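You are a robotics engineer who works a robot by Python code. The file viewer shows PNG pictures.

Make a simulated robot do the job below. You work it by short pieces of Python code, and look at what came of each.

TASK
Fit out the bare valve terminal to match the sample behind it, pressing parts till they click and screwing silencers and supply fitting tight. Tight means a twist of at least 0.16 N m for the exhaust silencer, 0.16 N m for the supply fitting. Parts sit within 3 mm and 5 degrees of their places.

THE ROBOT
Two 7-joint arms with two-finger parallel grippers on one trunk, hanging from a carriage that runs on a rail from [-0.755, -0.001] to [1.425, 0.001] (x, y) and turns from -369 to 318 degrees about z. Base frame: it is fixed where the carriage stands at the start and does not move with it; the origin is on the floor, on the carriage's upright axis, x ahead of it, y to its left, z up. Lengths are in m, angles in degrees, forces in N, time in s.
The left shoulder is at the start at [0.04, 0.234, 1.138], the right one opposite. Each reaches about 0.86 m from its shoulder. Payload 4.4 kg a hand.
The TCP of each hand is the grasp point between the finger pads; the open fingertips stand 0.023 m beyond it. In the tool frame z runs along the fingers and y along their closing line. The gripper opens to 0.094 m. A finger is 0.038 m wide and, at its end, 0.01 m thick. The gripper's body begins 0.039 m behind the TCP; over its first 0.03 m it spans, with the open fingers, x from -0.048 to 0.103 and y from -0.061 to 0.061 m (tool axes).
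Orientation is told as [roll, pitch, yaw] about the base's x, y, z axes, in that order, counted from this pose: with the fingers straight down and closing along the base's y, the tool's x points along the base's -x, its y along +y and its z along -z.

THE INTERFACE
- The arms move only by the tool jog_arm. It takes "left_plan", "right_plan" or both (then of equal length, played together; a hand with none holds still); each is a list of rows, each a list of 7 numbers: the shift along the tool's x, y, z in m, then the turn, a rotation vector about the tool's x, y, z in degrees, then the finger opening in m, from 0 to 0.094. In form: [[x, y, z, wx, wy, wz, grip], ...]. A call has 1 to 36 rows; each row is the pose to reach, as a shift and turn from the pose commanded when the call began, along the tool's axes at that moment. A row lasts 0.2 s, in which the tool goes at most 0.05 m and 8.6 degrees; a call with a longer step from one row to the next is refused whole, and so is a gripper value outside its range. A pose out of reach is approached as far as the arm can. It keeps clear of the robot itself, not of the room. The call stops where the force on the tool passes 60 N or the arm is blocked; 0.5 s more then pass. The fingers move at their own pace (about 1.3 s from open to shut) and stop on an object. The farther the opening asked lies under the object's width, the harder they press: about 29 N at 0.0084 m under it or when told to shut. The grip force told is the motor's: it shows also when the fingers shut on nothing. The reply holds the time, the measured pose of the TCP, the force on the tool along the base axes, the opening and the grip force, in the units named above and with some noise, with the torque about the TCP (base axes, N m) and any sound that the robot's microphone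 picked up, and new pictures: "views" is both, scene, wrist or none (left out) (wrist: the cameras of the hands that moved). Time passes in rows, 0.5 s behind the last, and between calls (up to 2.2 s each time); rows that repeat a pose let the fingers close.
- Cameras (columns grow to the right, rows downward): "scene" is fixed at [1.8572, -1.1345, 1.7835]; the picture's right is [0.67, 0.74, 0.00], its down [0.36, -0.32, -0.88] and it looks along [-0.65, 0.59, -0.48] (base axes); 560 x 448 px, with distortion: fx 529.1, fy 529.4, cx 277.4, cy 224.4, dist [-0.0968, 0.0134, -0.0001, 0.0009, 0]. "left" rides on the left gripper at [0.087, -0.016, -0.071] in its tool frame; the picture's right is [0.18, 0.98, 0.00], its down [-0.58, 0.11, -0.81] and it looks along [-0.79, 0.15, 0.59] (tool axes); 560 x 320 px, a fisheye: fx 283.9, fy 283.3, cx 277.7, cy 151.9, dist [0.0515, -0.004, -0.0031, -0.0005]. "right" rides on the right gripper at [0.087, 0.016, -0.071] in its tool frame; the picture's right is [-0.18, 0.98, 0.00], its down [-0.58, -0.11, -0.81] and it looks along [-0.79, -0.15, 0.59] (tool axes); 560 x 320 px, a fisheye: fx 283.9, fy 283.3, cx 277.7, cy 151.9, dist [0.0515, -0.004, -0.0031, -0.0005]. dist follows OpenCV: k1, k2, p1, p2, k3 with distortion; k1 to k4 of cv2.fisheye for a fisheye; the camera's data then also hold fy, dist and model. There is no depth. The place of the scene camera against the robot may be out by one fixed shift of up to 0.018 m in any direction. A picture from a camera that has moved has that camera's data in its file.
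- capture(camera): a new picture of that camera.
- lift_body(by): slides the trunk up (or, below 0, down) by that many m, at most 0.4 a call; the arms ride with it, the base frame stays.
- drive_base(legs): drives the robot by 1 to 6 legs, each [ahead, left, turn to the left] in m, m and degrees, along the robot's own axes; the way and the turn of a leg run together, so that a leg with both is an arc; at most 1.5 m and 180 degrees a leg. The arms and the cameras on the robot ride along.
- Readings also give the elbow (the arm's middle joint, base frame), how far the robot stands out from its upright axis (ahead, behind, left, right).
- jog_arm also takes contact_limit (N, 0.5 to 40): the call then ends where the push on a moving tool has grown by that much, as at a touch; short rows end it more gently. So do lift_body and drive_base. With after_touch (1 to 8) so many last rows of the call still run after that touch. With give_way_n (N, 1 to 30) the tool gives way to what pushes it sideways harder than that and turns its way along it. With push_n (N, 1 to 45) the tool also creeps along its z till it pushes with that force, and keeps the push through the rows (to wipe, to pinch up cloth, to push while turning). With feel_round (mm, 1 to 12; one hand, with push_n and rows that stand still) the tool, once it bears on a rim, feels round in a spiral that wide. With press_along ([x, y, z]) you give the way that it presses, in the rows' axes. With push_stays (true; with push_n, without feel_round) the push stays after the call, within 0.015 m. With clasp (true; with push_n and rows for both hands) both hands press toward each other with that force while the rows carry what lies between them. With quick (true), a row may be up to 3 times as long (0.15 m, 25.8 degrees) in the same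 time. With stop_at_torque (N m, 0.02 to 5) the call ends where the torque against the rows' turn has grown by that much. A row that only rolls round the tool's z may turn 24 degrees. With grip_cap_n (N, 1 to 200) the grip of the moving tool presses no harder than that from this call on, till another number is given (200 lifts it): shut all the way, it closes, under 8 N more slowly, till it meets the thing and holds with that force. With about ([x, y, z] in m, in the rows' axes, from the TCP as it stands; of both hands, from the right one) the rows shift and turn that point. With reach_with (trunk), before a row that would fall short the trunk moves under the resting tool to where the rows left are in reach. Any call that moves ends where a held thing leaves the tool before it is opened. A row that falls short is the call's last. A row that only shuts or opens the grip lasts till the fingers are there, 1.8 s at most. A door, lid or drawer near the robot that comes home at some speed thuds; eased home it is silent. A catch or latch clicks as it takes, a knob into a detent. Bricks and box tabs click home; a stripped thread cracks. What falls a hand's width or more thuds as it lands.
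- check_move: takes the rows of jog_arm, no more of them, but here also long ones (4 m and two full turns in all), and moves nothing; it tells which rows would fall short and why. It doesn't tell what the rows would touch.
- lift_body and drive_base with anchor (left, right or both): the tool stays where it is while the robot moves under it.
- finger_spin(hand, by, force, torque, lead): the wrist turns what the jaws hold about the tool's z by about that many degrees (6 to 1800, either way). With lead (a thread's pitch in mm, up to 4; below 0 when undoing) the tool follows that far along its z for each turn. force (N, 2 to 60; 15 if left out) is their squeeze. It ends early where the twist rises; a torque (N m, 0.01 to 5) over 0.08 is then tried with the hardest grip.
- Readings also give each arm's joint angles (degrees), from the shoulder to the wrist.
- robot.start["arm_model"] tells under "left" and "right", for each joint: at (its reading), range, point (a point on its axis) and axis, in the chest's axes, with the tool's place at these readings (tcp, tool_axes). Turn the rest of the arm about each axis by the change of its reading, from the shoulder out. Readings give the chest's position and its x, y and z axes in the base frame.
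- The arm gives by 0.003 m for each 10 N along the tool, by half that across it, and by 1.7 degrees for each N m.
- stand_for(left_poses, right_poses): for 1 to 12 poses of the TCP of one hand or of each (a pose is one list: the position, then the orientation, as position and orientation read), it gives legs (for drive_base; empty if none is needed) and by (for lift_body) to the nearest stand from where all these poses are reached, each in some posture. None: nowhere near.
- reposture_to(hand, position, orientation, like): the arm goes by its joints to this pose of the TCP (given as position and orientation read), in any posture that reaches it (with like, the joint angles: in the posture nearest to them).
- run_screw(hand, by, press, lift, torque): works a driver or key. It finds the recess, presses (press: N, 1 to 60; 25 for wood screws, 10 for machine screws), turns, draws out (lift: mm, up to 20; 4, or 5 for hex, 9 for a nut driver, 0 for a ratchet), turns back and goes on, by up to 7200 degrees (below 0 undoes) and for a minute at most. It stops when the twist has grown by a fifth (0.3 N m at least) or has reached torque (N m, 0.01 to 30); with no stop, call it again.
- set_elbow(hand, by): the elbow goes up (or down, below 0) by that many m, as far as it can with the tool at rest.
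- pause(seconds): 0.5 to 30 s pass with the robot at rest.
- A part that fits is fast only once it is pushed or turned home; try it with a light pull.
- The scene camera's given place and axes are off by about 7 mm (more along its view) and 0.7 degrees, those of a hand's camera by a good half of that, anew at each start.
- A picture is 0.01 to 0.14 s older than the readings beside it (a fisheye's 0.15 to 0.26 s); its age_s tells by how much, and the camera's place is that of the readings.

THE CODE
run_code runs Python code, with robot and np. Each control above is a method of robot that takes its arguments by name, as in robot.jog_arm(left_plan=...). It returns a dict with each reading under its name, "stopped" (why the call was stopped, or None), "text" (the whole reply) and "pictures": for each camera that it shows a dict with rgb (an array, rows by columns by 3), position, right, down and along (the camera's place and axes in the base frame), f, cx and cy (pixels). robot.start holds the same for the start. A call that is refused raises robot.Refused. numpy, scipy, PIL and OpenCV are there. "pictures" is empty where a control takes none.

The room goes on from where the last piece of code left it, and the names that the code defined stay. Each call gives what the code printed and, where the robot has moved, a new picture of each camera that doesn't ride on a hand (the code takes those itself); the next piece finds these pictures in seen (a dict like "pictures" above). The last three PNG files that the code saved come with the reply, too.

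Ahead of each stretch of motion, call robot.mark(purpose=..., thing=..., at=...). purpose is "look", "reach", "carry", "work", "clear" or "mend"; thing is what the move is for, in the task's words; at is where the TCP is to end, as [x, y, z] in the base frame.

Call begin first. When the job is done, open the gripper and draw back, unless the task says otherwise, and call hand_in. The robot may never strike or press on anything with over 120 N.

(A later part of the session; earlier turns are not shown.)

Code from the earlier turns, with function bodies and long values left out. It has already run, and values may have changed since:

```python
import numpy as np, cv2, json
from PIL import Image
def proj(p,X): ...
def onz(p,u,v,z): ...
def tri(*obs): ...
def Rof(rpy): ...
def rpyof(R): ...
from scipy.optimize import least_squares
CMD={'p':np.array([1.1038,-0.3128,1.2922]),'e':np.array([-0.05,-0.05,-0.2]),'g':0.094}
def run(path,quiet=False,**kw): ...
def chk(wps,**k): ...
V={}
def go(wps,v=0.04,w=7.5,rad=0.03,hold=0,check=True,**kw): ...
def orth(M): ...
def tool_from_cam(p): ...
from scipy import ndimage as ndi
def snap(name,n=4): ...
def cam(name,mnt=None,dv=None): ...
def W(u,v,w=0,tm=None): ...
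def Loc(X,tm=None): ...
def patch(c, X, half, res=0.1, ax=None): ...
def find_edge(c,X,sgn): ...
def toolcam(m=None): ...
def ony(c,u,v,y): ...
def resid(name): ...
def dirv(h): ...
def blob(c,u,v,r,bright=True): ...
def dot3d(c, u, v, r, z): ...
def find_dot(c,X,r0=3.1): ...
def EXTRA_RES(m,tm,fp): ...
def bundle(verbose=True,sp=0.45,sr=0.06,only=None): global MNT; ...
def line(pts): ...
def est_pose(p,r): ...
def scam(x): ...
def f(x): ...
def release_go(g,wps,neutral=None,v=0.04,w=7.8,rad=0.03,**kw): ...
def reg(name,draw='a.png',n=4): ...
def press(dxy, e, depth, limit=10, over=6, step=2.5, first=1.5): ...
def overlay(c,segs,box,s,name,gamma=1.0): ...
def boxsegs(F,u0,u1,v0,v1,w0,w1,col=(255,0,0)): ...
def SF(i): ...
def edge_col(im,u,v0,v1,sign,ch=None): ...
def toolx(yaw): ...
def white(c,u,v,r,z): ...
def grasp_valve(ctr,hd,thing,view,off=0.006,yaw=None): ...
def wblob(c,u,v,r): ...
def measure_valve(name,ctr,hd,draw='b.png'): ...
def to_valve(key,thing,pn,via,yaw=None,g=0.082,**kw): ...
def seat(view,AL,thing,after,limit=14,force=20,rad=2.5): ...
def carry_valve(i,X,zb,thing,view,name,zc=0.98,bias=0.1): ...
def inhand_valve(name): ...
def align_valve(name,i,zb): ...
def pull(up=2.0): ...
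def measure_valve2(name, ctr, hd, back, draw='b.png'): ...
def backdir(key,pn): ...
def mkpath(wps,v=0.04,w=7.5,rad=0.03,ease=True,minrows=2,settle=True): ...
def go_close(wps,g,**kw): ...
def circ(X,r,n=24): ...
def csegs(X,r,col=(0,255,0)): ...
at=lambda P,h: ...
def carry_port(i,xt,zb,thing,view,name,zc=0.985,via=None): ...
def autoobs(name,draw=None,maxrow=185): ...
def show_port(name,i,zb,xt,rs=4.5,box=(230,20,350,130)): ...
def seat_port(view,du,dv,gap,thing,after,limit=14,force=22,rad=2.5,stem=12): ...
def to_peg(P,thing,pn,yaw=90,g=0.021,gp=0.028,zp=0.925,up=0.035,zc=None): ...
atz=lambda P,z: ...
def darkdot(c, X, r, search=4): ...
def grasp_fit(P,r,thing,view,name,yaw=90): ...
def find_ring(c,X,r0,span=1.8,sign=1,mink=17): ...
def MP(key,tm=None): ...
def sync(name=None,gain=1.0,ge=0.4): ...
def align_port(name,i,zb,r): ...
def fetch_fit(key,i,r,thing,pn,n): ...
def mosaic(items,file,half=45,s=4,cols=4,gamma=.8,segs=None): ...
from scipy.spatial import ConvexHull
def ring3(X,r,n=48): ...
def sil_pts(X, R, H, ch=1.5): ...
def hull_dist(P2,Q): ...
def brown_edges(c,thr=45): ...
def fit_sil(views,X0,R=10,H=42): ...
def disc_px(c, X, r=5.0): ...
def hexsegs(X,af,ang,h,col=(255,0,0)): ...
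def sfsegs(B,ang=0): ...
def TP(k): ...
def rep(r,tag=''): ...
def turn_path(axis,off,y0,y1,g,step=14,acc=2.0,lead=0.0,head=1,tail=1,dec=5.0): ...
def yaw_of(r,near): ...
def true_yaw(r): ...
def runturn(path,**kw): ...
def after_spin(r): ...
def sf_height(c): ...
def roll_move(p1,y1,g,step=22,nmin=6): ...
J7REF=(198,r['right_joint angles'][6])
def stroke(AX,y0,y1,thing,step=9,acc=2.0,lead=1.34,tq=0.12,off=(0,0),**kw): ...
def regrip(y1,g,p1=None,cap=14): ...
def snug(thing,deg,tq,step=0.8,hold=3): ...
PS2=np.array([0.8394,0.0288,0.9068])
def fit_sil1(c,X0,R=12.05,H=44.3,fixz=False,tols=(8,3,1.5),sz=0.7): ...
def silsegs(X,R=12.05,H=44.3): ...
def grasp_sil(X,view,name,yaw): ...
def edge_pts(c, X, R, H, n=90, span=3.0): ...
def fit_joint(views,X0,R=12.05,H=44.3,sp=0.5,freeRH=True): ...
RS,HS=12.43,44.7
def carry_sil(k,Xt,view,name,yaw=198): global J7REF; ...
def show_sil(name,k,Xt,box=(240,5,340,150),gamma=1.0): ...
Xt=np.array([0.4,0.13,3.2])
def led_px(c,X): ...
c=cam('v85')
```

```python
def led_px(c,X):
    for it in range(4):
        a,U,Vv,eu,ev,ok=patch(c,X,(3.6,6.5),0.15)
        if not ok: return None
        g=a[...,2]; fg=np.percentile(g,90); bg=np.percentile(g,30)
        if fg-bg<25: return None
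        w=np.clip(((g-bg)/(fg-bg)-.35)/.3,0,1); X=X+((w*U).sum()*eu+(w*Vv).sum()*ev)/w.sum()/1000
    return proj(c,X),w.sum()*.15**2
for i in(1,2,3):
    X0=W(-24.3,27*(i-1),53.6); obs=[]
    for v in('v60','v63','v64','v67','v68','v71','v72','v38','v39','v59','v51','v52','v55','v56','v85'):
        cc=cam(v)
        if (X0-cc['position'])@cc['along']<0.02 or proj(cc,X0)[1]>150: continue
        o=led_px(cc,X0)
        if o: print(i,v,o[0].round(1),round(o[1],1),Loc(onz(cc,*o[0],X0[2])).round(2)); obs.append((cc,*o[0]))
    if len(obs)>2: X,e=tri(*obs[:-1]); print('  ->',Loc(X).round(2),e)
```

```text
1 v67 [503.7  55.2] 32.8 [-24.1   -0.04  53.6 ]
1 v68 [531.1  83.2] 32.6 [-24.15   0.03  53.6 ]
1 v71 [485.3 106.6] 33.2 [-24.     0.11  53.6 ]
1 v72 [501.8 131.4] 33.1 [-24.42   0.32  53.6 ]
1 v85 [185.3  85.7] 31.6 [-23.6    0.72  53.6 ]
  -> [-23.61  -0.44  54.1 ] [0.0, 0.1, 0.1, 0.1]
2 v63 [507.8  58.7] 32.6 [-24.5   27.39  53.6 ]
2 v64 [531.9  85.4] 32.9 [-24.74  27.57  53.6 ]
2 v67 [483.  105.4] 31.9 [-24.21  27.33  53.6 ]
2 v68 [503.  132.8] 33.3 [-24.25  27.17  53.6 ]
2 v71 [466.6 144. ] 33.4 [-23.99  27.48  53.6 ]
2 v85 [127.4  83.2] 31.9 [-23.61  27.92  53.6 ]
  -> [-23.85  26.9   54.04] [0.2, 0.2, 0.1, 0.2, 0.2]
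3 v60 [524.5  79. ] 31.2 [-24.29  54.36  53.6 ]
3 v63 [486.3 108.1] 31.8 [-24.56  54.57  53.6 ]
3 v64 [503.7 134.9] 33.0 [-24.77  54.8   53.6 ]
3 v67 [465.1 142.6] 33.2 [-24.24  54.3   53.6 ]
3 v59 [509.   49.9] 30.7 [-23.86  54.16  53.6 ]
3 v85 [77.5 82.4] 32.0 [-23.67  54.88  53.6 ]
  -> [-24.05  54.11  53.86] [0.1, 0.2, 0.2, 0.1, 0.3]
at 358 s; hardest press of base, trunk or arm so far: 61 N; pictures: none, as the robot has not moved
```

```python
def set_in(view,dxy,gap,k,Xt,name,yaw=198):
    sync(view)
    robot.mark(purpose='carry',thing='exhaust silencer',at=(CMD['p']+np.array([dxy[0],dxy[1],-gap+7])/1000).tolist())
    r=press(dxy,[0,0,yaw],gap-6,limit=5,over=7,first=1.0,step=2.5)
    c=reg(name); return r,show_sil(name,k,Xt)
r,d=set_in('v85',(-0.3,-0.45),13.07,'t5',Xt,'v86')
c=cam('v86')
for i in(1,2,3):
    X0=W(-24.0,27*(i-1)+.05,53.9); o=led_px(c,X0); print((onz(c,*o[0],X0[2])-X0)[:2]*1000)
```

```text
press: stopped in row 5 (right hand): | heard None | loc [-28.  -46.5  64. ] [-0.2, 0.1, -162.0] F [0.4, -0.1, 0.5] T [-0.01, 0.02, 0.04] gw 0.0239
v86 [] radii []
v86 [] radii []
mount [-0.14 -5.91 -3.7  -0.21 -0.21  0.1 ] sd [0.16 0.16 0.63 0.03 0.04 0.05]
x=908.09(0.14) y=-377.88(0.14) z=890.16(0.63) yaw=0.04(0.05) pitch=27.00(0.02) du=8.99(0.02) up=61.99(0.07) hp=11.49(0.07) vc=236.61(0.23) uc=1.95(0.10) gl=36.03(0.05) gc=0.01(0.05) gz=-0.57(0.09)
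tcp loc [-27.98 -46.55  63.33] [  -0.18    0.11 -161.98]
stem-port [0.48 0.5  5.88]
[0.4267 0.1539]
[0.4153 0.1648]
[0.41   0.1095]
at 360 s; hardest press of base, trunk or arm so far: 61 N; pictures: scene, a.png, b.png
```

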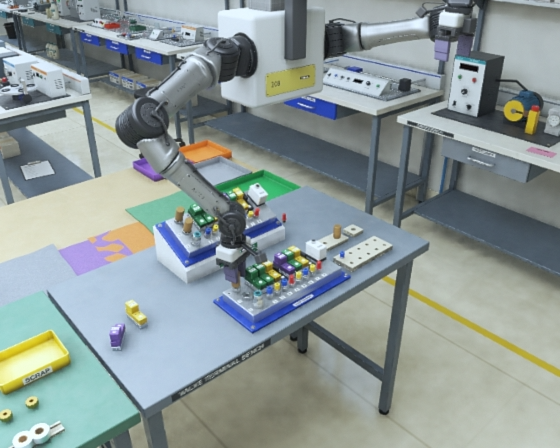

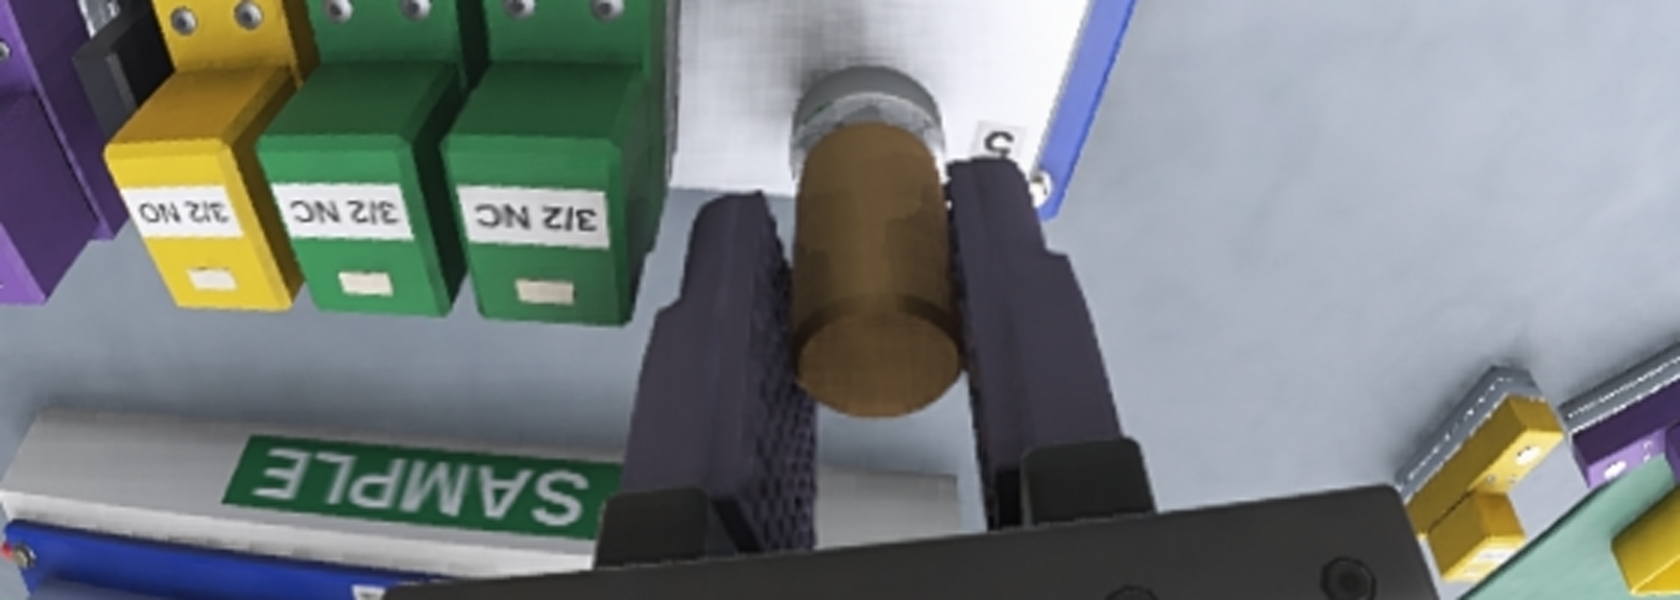

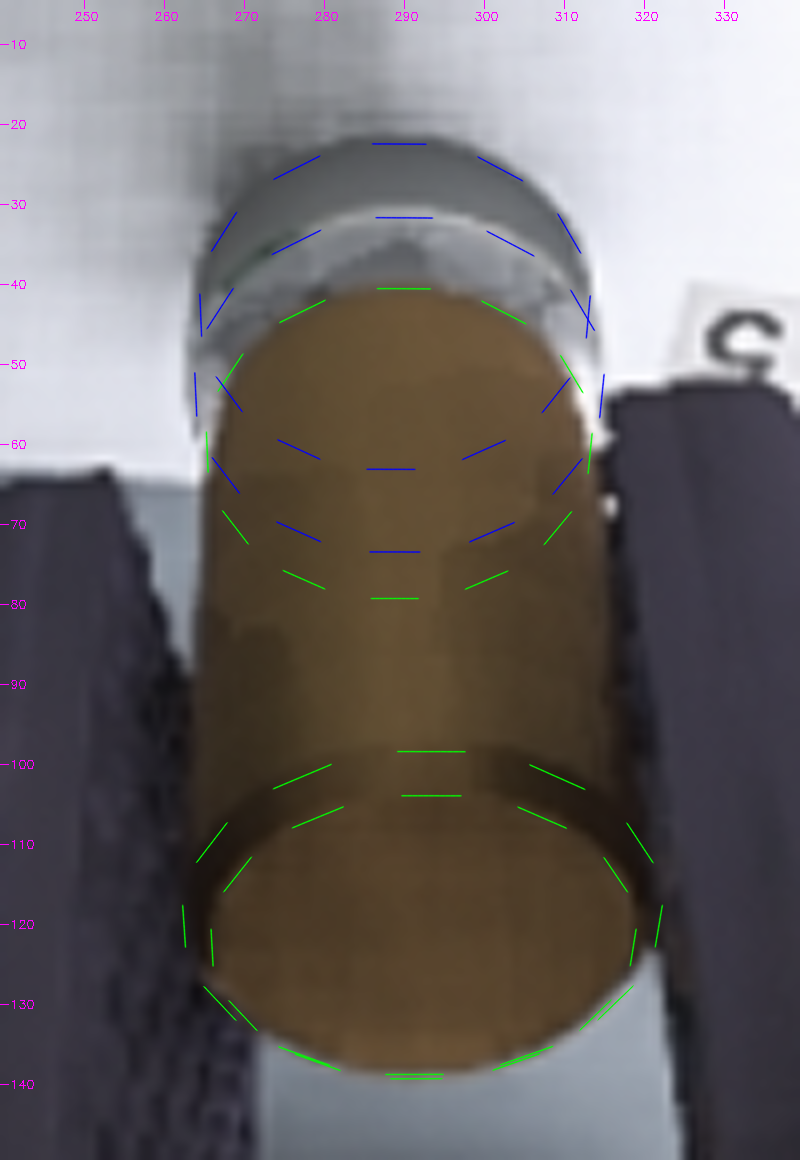

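```python
def first_stroke(k,Xt,view,corr=(0,0),yaw=198):
    sync(view,1.0,0.5); CMD['p']=CMD['p']-np.array([corr[0],corr[1],0])/1000
    AX=atz(TP(k),CMD['p'][2])+[0,0.00015,0]
    path=turn_path(AX,Xt[:2],yaw,yaw-300,0.0,step=14,acc=2.0,head=2,tail=3); print('first shift',((path[0][:3]-CMD['p'])*1000).round(2),len(path))
    robot.mark(purpose='work',thing='exhaust silencer',at=path[-1][:3].tolist())
    r=runturn(path,push_n=5,stop_at_torque=0.15); rep(r,'turn'); print(r['right_elbow'],r['right_joint angles']); return r
r=first_stroke('t5',Xt,'v86',(0.42,0.15))
c=reg('v87'); d=show_sil('v87','t5',Xt)
```

```text
first shift [-0.02  0.    0.  ] 31
turn None | heard None | t 367.9 | loc [-27.8 -45.8  61.6] [0.0, 0.0, -102.1] F [0.2, 2.5, 5.7] T [0.0, 0.04, 0.01] gw 0.0239 29.1 j7 144.0
    {'left_mean force': [0.01, 0.06, -0.29], 'right_mean force': [0.72, 2.64, 4.47], "right joints allow a turn about the tool's z of": [30.0, -330.0], 'hardest press of base, trunk or arm so far': '61 N', 'stops so far': 2}
[0.6728, -0.5788, 1.3119] [29.1, 70.1, -75.0, 104.1, 56.5, -54.9, 144.0]
v87 [] radii []
v87 [] radii []
mount [-0.14 -5.91 -3.7  -0.21 -0.21  0.1 ] sd [0.16 0.16 0.63 0.03 0.04 0.05]
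x=908.09(0.14) y=-377.88(0.14) z=890.16(0.63) yaw=0.04(0.05) pitch=27.00(0.02) du=8.99(0.02) up=61.99(0.07) hp=11.49(0.07) vc=236.61(0.23) uc=1.95(0.10) gl=36.03(0.05) gc=0.01(0.05) gz=-0.57(0.09)
tcp loc [-27.59 -46.46  61.72] [   0.04   -0.   -102.09]
stem-port [0.65 0.75 4.27]
at 368 s; hardest press of base, trunk or arm so far: 61 N; pictures: scene, a.png, b.png
```

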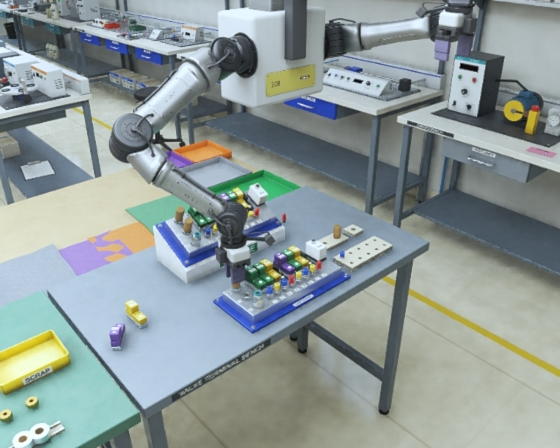

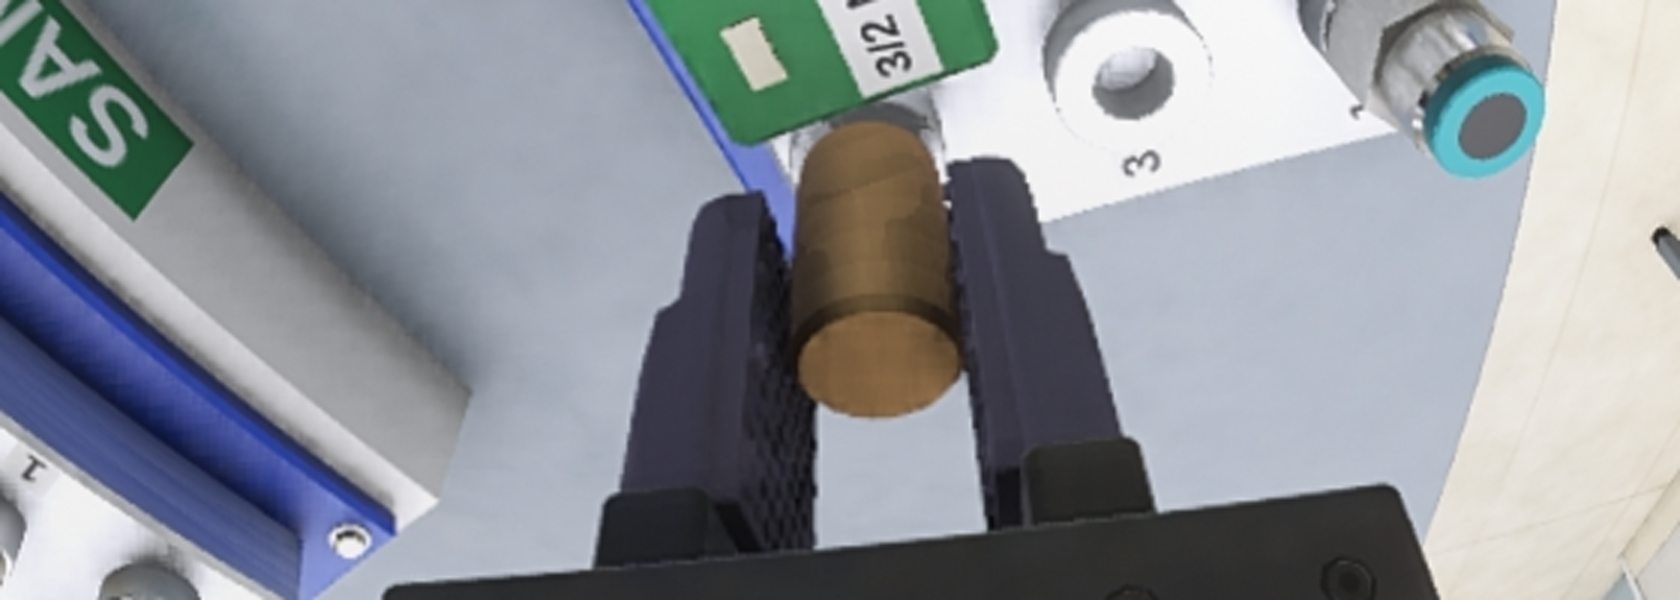

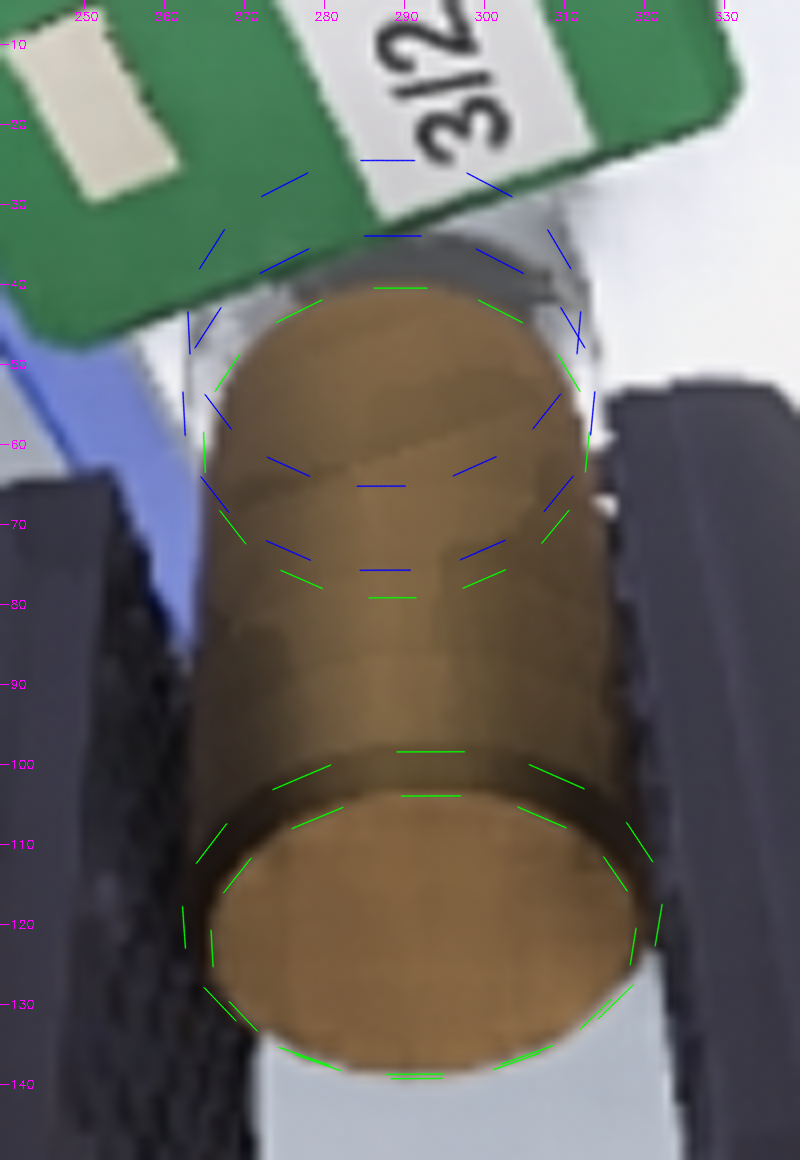

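```python
CMD['p']=atz(TP('t5')+[0,0.00015,0]-Rof([0,0,-102])@np.array([Xt[0],Xt[1],0])/1000,cam('v87')['t'][2])
def regrip(y1,g,p1=None,cap=14):
    p0=CMD['p'].copy(); y0=CMD['e'][2]; p1=p0 if p1 is None else p1
    n=max(int(np.ceil(abs(y1-y0)/23-1.4)),1); wt=np.array([.6]+[1]*n+[.6,.2,.03]); f=np.cumsum(wt)/wt.sum()
    path=[np.r_[p0,CMD['e'],g],np.r_[p1,0,0,y0+3,g]]+[np.r_[p1,0,0,y0+3+(y1-y0-3)*x,g] for x in f]+[np.r_[p1,0,0,y1,0.0]]
    r=runturn(path,grip_cap_n=cap); rep(r,'regrip'); print('    elbow',r['right_elbow']); return r
AX=W(-27.95,-46.6,65.0)
robot.mark(purpose='work',thing='exhaust silencer',at=AX.tolist())
r=regrip(210,0.030,AX); assert r['stopped'] is None
c=snap('v88',4); x,o=fit_joint(['v88'],TP('t5')+[0,0,(HS+4.5)/1000],R=RS,H=HS,freeRH=False); print(Loc(x[:3]/1000),Loc(c['t']))
show_sil('v88','t5',o[0])
r=stroke(AX,210,-80,'exhaust silencer',step=14)
```

```text
regrip None | heard None | t 373.6 | loc [-29.1 -47.3  63.4] [0.1, 0.1, -149.8] F [-1.6, 2.4, 1.1] T [0.02, -0.04, -0.02] gw 0.0241 13.7 j7 -160.1
    {"right joints allow a turn about the tool's z of": [340.0, -10.0], 'hardest press of base, trunk or arm so far': '61 N', 'stops so far': 2}
    elbow [0.7153, -0.5741, 1.3551]
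X [ 879.76 -424.86  948.42] R,H [12.43 44.7 ] rms 0.71 [60]
   v88 [ 0. -0.  0.] in tool [0.44 0.11 5.05]
[-28.3622 -46.9639  58.2613] [-28.8063 -47.0861  63.3081]
stem-port [-0.24 -0.16  4.01]
stroke None | heard None | t 379.3 | loc [-27.3 -46.2  62.9] [-0.2, 0.0, -79.8] F [-0.9, 1.1, -0.5] T [-0.02, -0.01, -0.03] gw 0.0242 13.3 j7 122.0
    {'left_mean force': [0.06, 0.14, 0.18], 'right_mean force': [-0.15, 0.4, 0.65], "right joints allow a turn about the tool's z of": [50.0, -300.0], 'hardest press of base, trunk or arm so far': '61 N', 'stops so far': 2}
    yaw -79.8 elbow [0.6719, -0.5799, 1.3203] [30.9, 70.2, -77.2, 104.0, 56.9, -54.4, 122.0]
at 379 s; hardest press of base, trunk or arm so far: 61 N; pictures: scene, b.png
```

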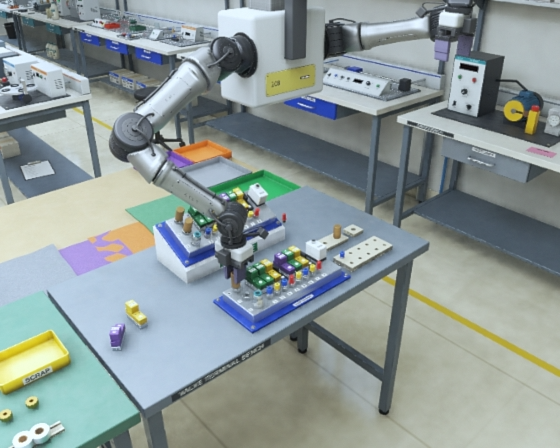

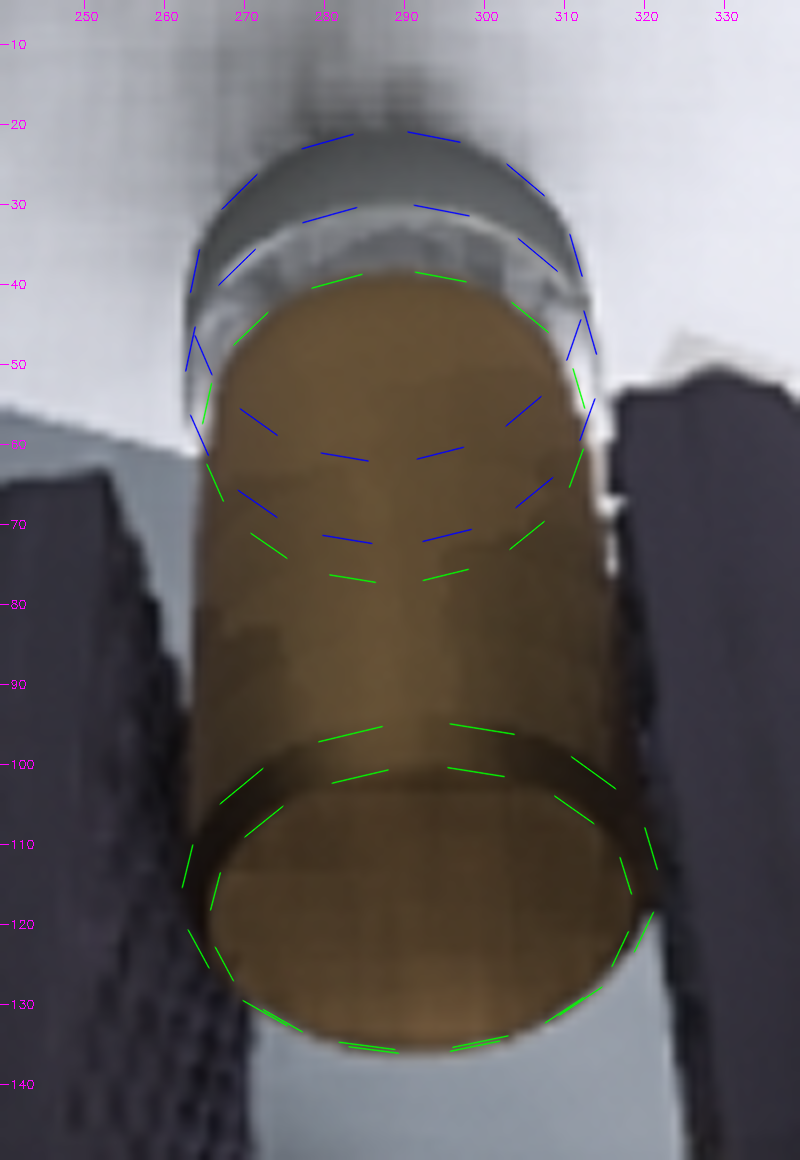

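```python
def sil_gap(c,k,g0):
    # height of the silencer with its axis held on the port's, relative to the boss rim in the same picture
    X=TP(k)+[0,0,(HS+g0)/1000]
    x,o=fit_joint([c],X,R=RS,H=HS,freeRH=False); return (x[2]/1000-TP(k)[2])*1000-HS,o[0]
AX=W(-27.9,-46.5,65.6)
for n,g0 in((89,3.2),(90,2.1)):
    r=regrip(210,0.030,AX); assert r['stopped'] is None
    snap(f'v{n}',4); g,o=sil_gap(f'v{n}','t5',g0); print('gap',round(g,2))
    if g<1.3: break
    r=stroke(AX,210,-80,'exhaust silencer',step=14)
    if r['stopped']: break
a=np.hstack([cv2.resize(cam(v)['rgb'][10:145,250:330],None,fx=6,fy=6,interpolation=cv2.INTER_CUBIC) for v in('v88','v89','v90') if v in V]); Image.fromarray(a).save('a.png')
```

```text
regrip None | heard None | t 384.7 | loc [-28.5 -47.5  63.5] [0.0, 0.1, -149.7] F [-2.9, 1.8, 0.7] T [-0.04, -0.01, -0.03] gw 0.0241 14.4 j7 -160.6
    {"right joints allow a turn about the tool's z of": [340.0, -10.0], 'hardest press of base, trunk or arm so far': '61 N', 'stops so far': 2}
    elbow [0.7186, -0.5767, 1.3564]
X [ 879.9  -424.75  946.94] R,H [12.43 44.7 ] rms 0.8 [56]
   v89 [-0. -0.  0.] in tool [0.26 0.07 6.6 ]
gap 2.53
stroke None | heard None | t 390.4 | loc [-28.1 -47.4  62.6] [-0.1, 0.0, -79.9] F [-0.2, 0.8, -0.2] T [0.01, -0.02, -0.01] gw 0.0241 14.3 j7 121.7
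    {'left_mean force': [0.14, 0.4, -0.34], 'right_mean force': [-0.55, 0.49, -0.16], "right joints allow a turn about the tool's z of": [50.0, -300.0], 'hardest press of base, trunk or arm so far': '61 N', 'stops so far': 2}
    yaw -79.9 elbow [0.6682, -0.5738, 1.3168] [29.0, 70.0, -74.8, 104.1, 56.5, -55.0, 121.7]
regrip None | heard None | t 395.6 | loc [-28.6 -44.7  63.3] [0.2, 0.1, -149.7] F [-0.8, 0.7, 0.6] T [-0.01, 0.01, -0.01] gw 0.0241 13.5 j7 -160.3
    {"right joints allow a turn about the tool's z of": [340.0, -10.0], 'hardest press of base, trunk or arm so far': '61 N', 'stops so far': 2}
    elbow [0.7157, -0.5733, 1.3523]
X [ 879.84 -424.1   946.32] R,H [12.43 44.7 ] rms 0.72 [58]
   v90 [ 0.  0. -0.] in tool [0.19 0.22 7.49]
gap 1.91
stroke None | heard None | t 401.3 | loc [-27.5 -46.   62.6] [0.0, 0.2, -79.9] F [2.2, 1.5, 0.1] T [0.02, 0.03, -0.01] gw 0.0241 14.0 j7 121.9
    {'left_mean force': [0.2, 0.65, -0.35], 'right_mean force': [1.58, 1.99, 0.27], "right joints allow a turn about the tool's z of": [50.0, -300.0], 'hardest press of base, trunk or arm so far': '61 N', 'stops so far': 2}
    yaw -79.9 elbow [0.6721, -0.5752, 1.3161] [29.5, 70.2, -75.4, 104.2, 56.7, -54.9, 121.9]
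at 401 s; hardest press of base, trunk or arm so far: 61 N; pictures: scene, a.png
```

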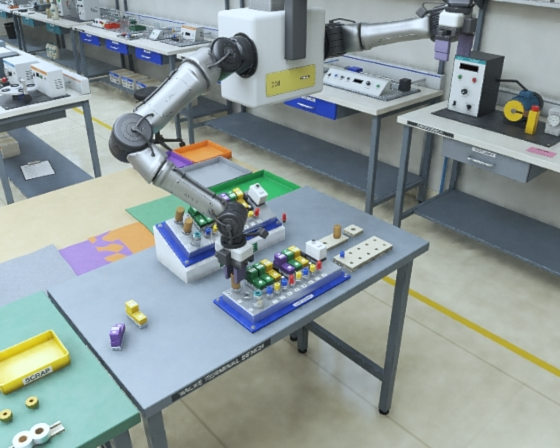

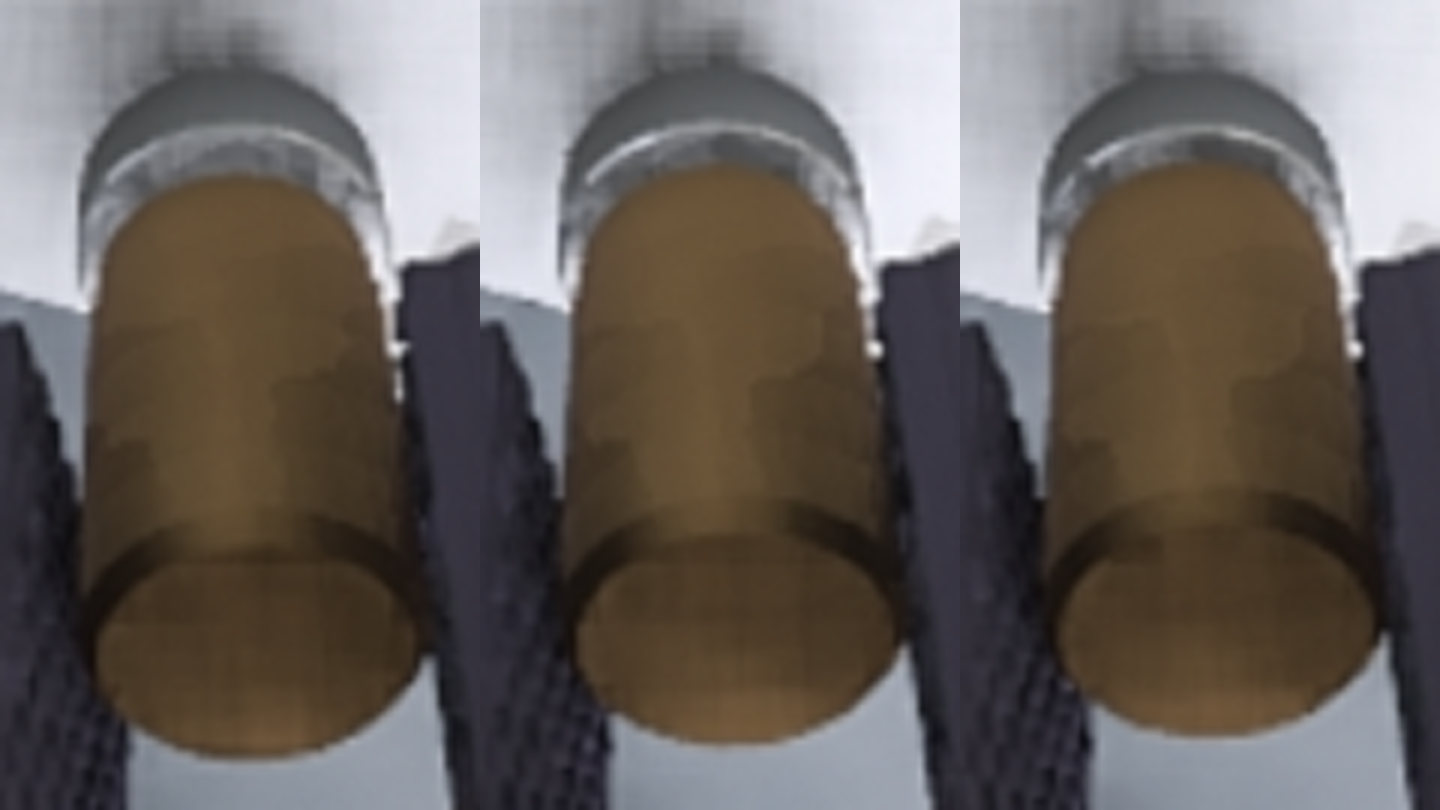

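```python
r=regrip(210,0.030,AX); assert r['stopped'] is None
snap('v91',4); g,o=sil_gap('v91','t5',1.0); print('gap',round(g,2))
r=stroke(AX,210,-80,'exhaust silencer',step=10)
```

```text
regrip None | heard None | t 406.5 | loc [-27.8 -44.8  64.2] [0.0, 0.1, -150.0] F [-0.5, 2.4, -0.7] T [0.02, -0.05, 0.0] gw 0.0241 12.8 j7 -160.6
    {"right joints allow a turn about the tool's z of": [340.0, -10.0], 'hardest press of base, trunk or arm so far': '61 N', 'stops so far': 2}
    elbow [0.7147, -0.5746, 1.3534]
X [ 883.18 -422.95  947.89] R,H [12.43 44.7 ] rms 1.07 [70]
   v91 [-0.  0. -0.] in tool [3.15 0.57 6.26]
gap 3.48
stroke stopped in row 30 (right hand): the torque grew by the amount asked; the commanded pose is now the measured one | heard None | t 413.0 | loc [-27.1 -47.3  62.7] [0.0, 0.1, -49.6] F [-0.3, 1.1, 0.2] T [0.02, 0.01, -0.17] gw 0.024 13.3 j7 92.5
    {"right joints allow a turn about the tool's z of": [80.0, -270.0], 'hardest press of base, trunk or arm so far': '61 N', 'stops so far': 2, 'stopped in row 30 (right hand)': 'the torque grew by the amount asked; the commanded pose is now the measured one'}
    yaw -49.6 elbow [0.6782, -0.5769, 1.322] [33.7, 70.6, -80.6, 104.2, 57.3, -53.5, 92.5]
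at 413 s; hardest press of base, trunk or arm so far: 61 N; pictures: scene
```

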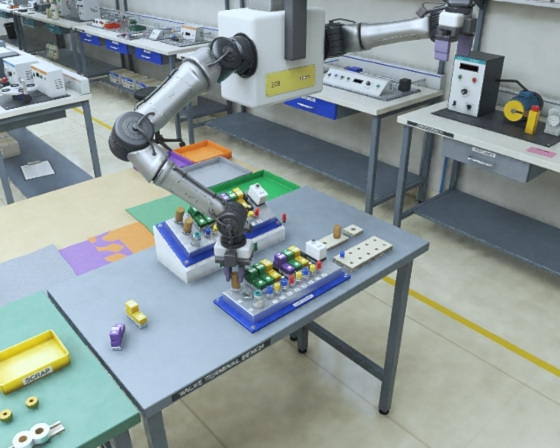

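```python
r=snug('exhaust silencer',12,0.52,step=0.8,hold=3)
```

```text
snug None | heard None | t 416.6 | loc [-27.3 -47.3  62.6] [0.0, 0.0, -60.7] F [-0.2, 0.5, -0.2] T [0.02, -0.01, 0.25] gw 0.0237 28.5 j7 103.4
    {'left_mean force': [0.07, -0.06, -0.19], 'right_mean force': [0.06, 0.31, 0.0], "right joints allow a turn about the tool's z of": [70.0, -280.0], 'hardest press of base, trunk or arm so far': '61 N', 'stops so far': 2}
    turned 11.1
at 417 s; hardest press of base, trunk or arm so far: 61 N; pictures: scene
```

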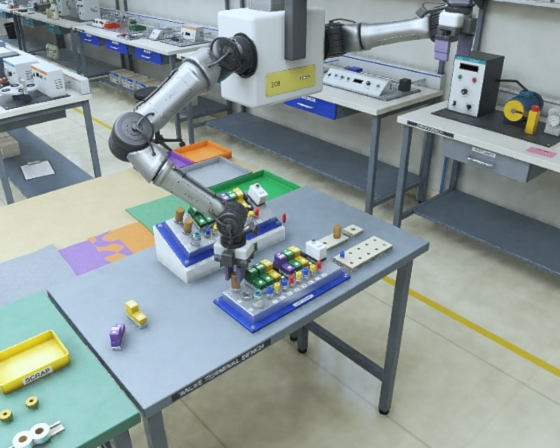

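```python
PS2=np.array([0.8395,0.0285,0.9070]); pn=CMD['p'].copy()
r=to_peg(PS2,'exhaust silencer',None if False else pn,yaw=70,g=0.030,gp=0.040,zp=0.940,up=0.036,zc=0.986)
print(r['right_elbow'])
c=snap('v92',4)
x,o=fit_joint(['v92'],PS2,R=RS,H=HS,freeRH=False)
x,o=fit_joint(['v53','v57','v61','v62','v92'],PS2,R=RS,H=HS,freeRH=False); X=(x[:3]+x[-3:])/1000; print((X-PS2)*1000)
overlay(c,silsegs(X,RS,HS),(200,0,380,150),7,'b.png',.8)
```

```text
stopped: None t 422.0
position=[0.8322, 0.0194, 0.9397]; orientation=[-0.2, 0.1, 70.7]; contact_force=[0.0, 0.2, 0.4]; ft_torque=[0.03, 0.01, 0.01]; grip_width=0.0398; grasp_force=0.1; joint angles=[47.0, 13.9, -104.2, 101.7, 43.0, -78.7, 27.6]; elbow=[0.8549, -0.2946, 1.1892]
EXTRA {"right joints allow a turn about the tool's z of": [210.0, -230.0], 'hardest press of base, trunk or arm so far': '61 N', 'stops so far': 2}
  meas-cmd mm [-3.9  0.3 -0.3]
[0.8549, -0.2946, 1.1892]
X [839.34  29.47 905.62] R,H [12.43 44.7 ] rms 0.35 [68]
   v92 [0. 0. 0.] in tool [-12.41  -3.5   34.39]
X [839.53  28.91 906.65] R,H [12.43 44.7 ] rms 0.37 [33, 55, 70, 80, 68]
   v53 [-0.21 -0.46 -0.31] in tool [27.   98.88 18.69]
   v57 [ 0.1  -0.01  0.19] in tool [   3.51 -114.81   18.11]
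   v61 [0.03 0.34 0.05] in tool [-11.97  99.55  18.45]
   v62 [ 0.39 -0.27  1.05] in tool [ -2.73 100.05 -14.17]
   v92 [-0.29  0.38 -0.75] in tool [-12.21  -3.47  34.11]
[-0.2573  0.7967 -1.1015]
at 422 s; hardest press of base, trunk or arm so far: 61 N; pictures: scene, b.png
```

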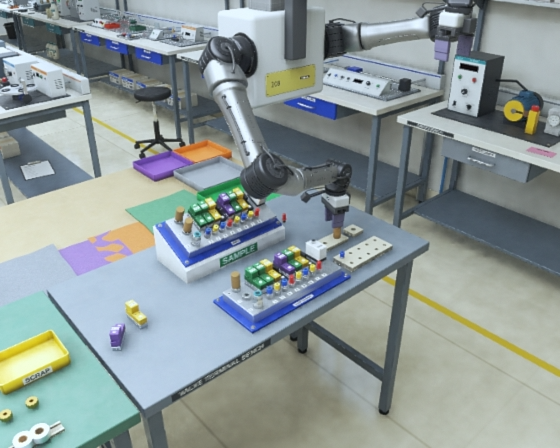

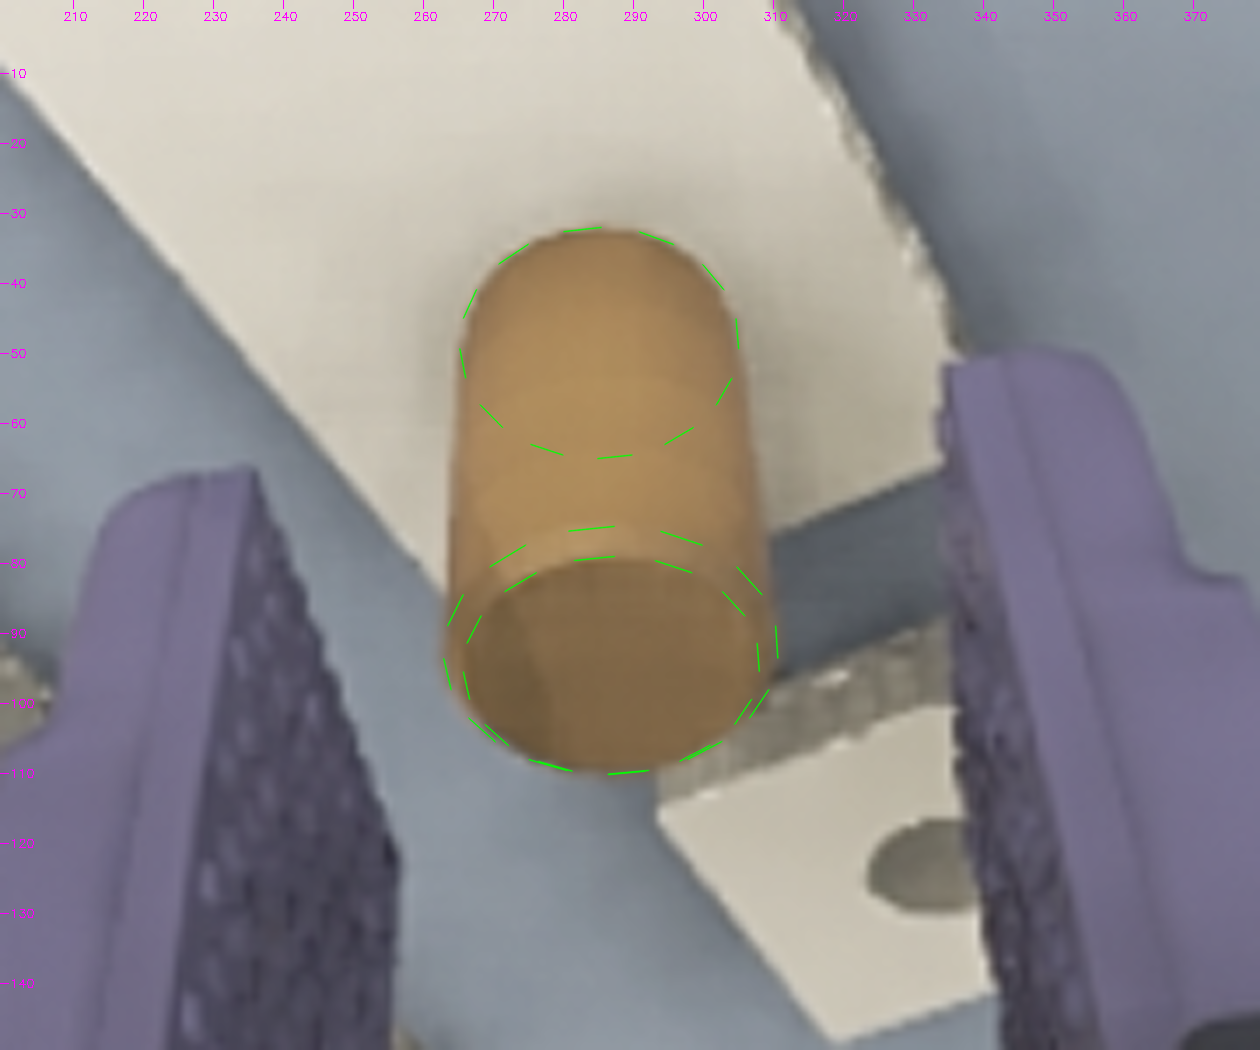

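```python
sync('v92',0.95,0.0); CMD['e'][2]=70.65; CMD['e'][:2]+=0.4*(rpyof(c['R'])[:2]-CMD['e'][:2])
tg=X+[0,0,0.004]
robot.mark(purpose='reach',thing='exhaust silencer',at=tg.tolist())
r=go_close([(tg+[0,0,0.020],[0,0,70.65],0.036),(tg,None,None)],0.0,v=0.02,rad=0.008,grip_cap_n=200,quiet=True); rep(r,'grip')
c=snap('v93',4); x,o=fit_joint(['v53','v57','v61','v62','v92','v93'],X,R=RS,H=HS,freeRH=False); Xt=o[-1]
overlay(c,silsegs(c['t']+c['R']@Xt/1000,RS,HS),(220,20,370,170),7,'b.png',.8)
```

```text
grip None | heard None | t 423.9 | loc [-68.2 406.2  19.4] [-0.1, 0.1, 70.7] F [-0.7, 0.4, -0.5] T [-0.02, 0.02, 0.0] gw 0.0241 29.2 j7 25.0
    {"right joints allow a turn about the tool's z of": [210.0, -220.0], 'hardest press of base, trunk or arm so far': '61 N', 'stops so far': 2}
X [839.41  28.87 906.55] R,H [12.43 44.7 ] rms 0.41 [33, 55, 70, 80, 68, 65]
   v53 [-0.17 -0.36 -0.29] in tool [26.94 98.96 18.77]
   v57 [0.21 0.   0.29] in tool [   3.52 -114.79   18.1 ]
   v61 [0.13 0.41 0.13] in tool [-11.99  99.57  18.46]
   v62 [ 0.49 -0.2   1.14] in tool [ -2.75 100.08 -14.16]
   v92 [-0.16  0.43 -0.67] in tool [-12.22  -3.47  34.13]
   v93 [-0.51 -0.18 -0.2 ] in tool [0.26 0.1  3.7 ]
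at 424 s; hardest press of base, trunk or arm so far: 61 N; pictures: scene, b.png
```

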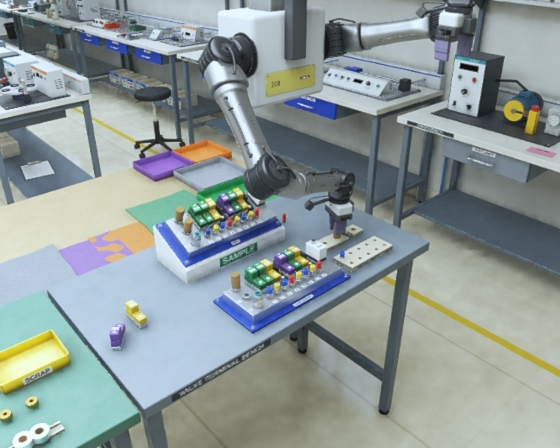

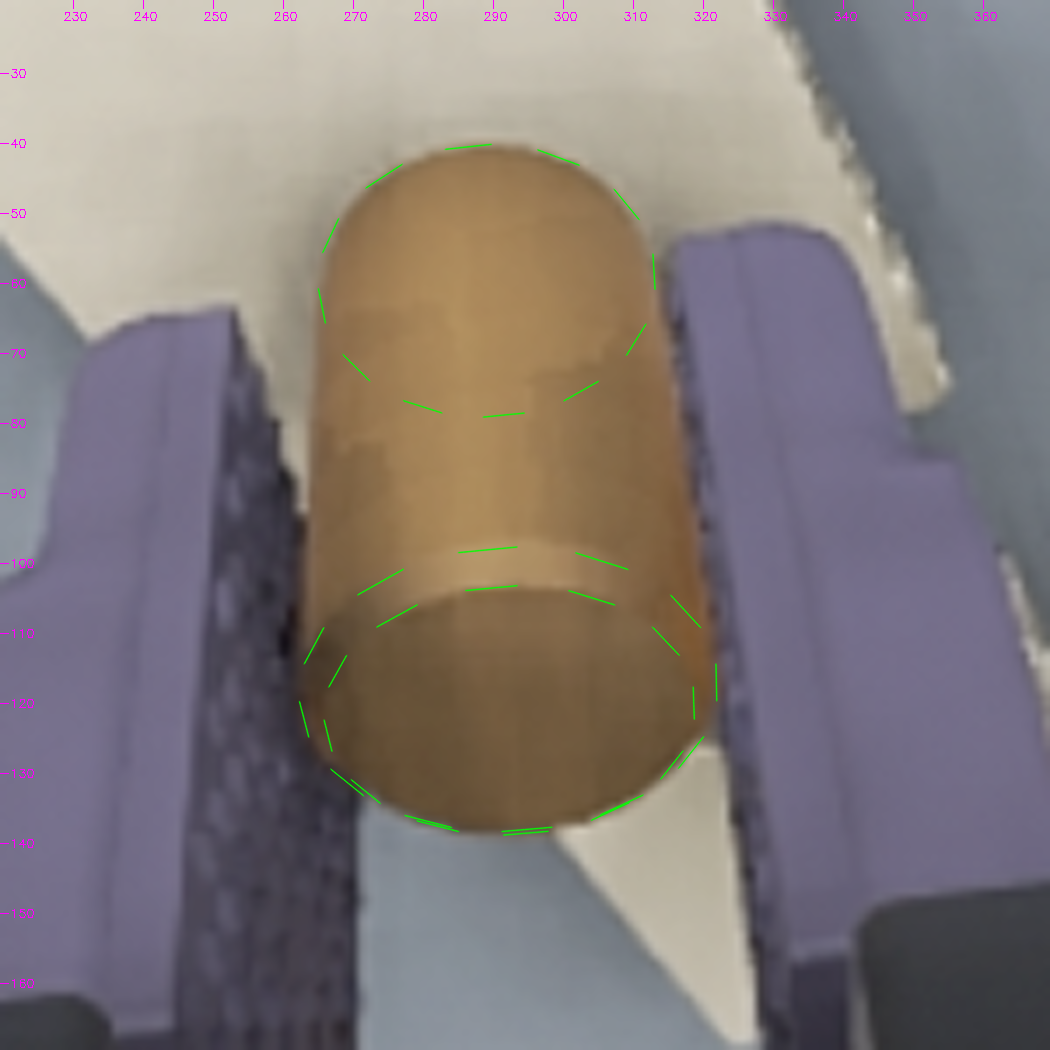

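```python
Xt=np.array([0.3,0.1,3.6])
c=carry_sil('t3',Xt,'v93','v94'); d=show_sil('v94','t3',Xt)
for i in(1,2,3):
    X0=W(-24.0,27*(i-1)+.05,53.9); o=led_px(c,X0)
    if o: print((onz(c,*o[0],X0[2])-X0)[:2]*1000,o[1])
```

```text
carry None | heard None | t 429.1 | loc [ 18.1 -47.3  70.9] [-0.1, 0.1, -162.2] F [-0.1, -1.1, -0.1] T [-0.04, 0.0, 0.0] gw 0.0241 29.1 j7 -151.4
    {"right joints allow a turn about the tool's z of": [330.0, -20.0], 'hardest press of base, trunk or arm so far': '61 N', 'stops so far': 2}
[0.7573, -0.5573, 1.3689] [70.2, 64.2, -122.5, 98.4, 68.0, -42.6, -151.4]
v94 [('w', 1), ('w', 2), ('w', 3), ('w', 5)] radii []
v94 [('w', 1), ('w', 2), ('w', 3), ('w', 5)] radii []
mount [-0.11 -5.88 -3.75 -0.21 -0.21  0.11] sd [0.15 0.15 0.63 0.03 0.04 0.05]
x=908.06(0.14) y=-377.91(0.13) z=890.18(0.63) yaw=0.04(0.05) pitch=27.00(0.02) du=8.99(0.02) up=62.00(0.07) hp=11.49(0.07) vc=236.63(0.23) uc=1.95(0.10) gl=36.04(0.05) gc=0.01(0.05) gz=-0.57(0.09)
v94 4 rms 0.21 max 0.43 ('w', 5) [ 0.42  0.33  0.39  0.04 -0.01 -0.02]
tcp loc [ 18.36 -47.36  70.52] [  -0.25    0.19 -162.26]
stem-port [-1.22 -0.23 12.67]
[ 0.0939 -0.1117] 32.371403
[0.189  0.1524] 32.11728
[ 0.2632 -0.0096] 32.734524
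at 429 s; hardest press of base, trunk or arm so far: 61 N; pictures: scene, a.png, b.png
```

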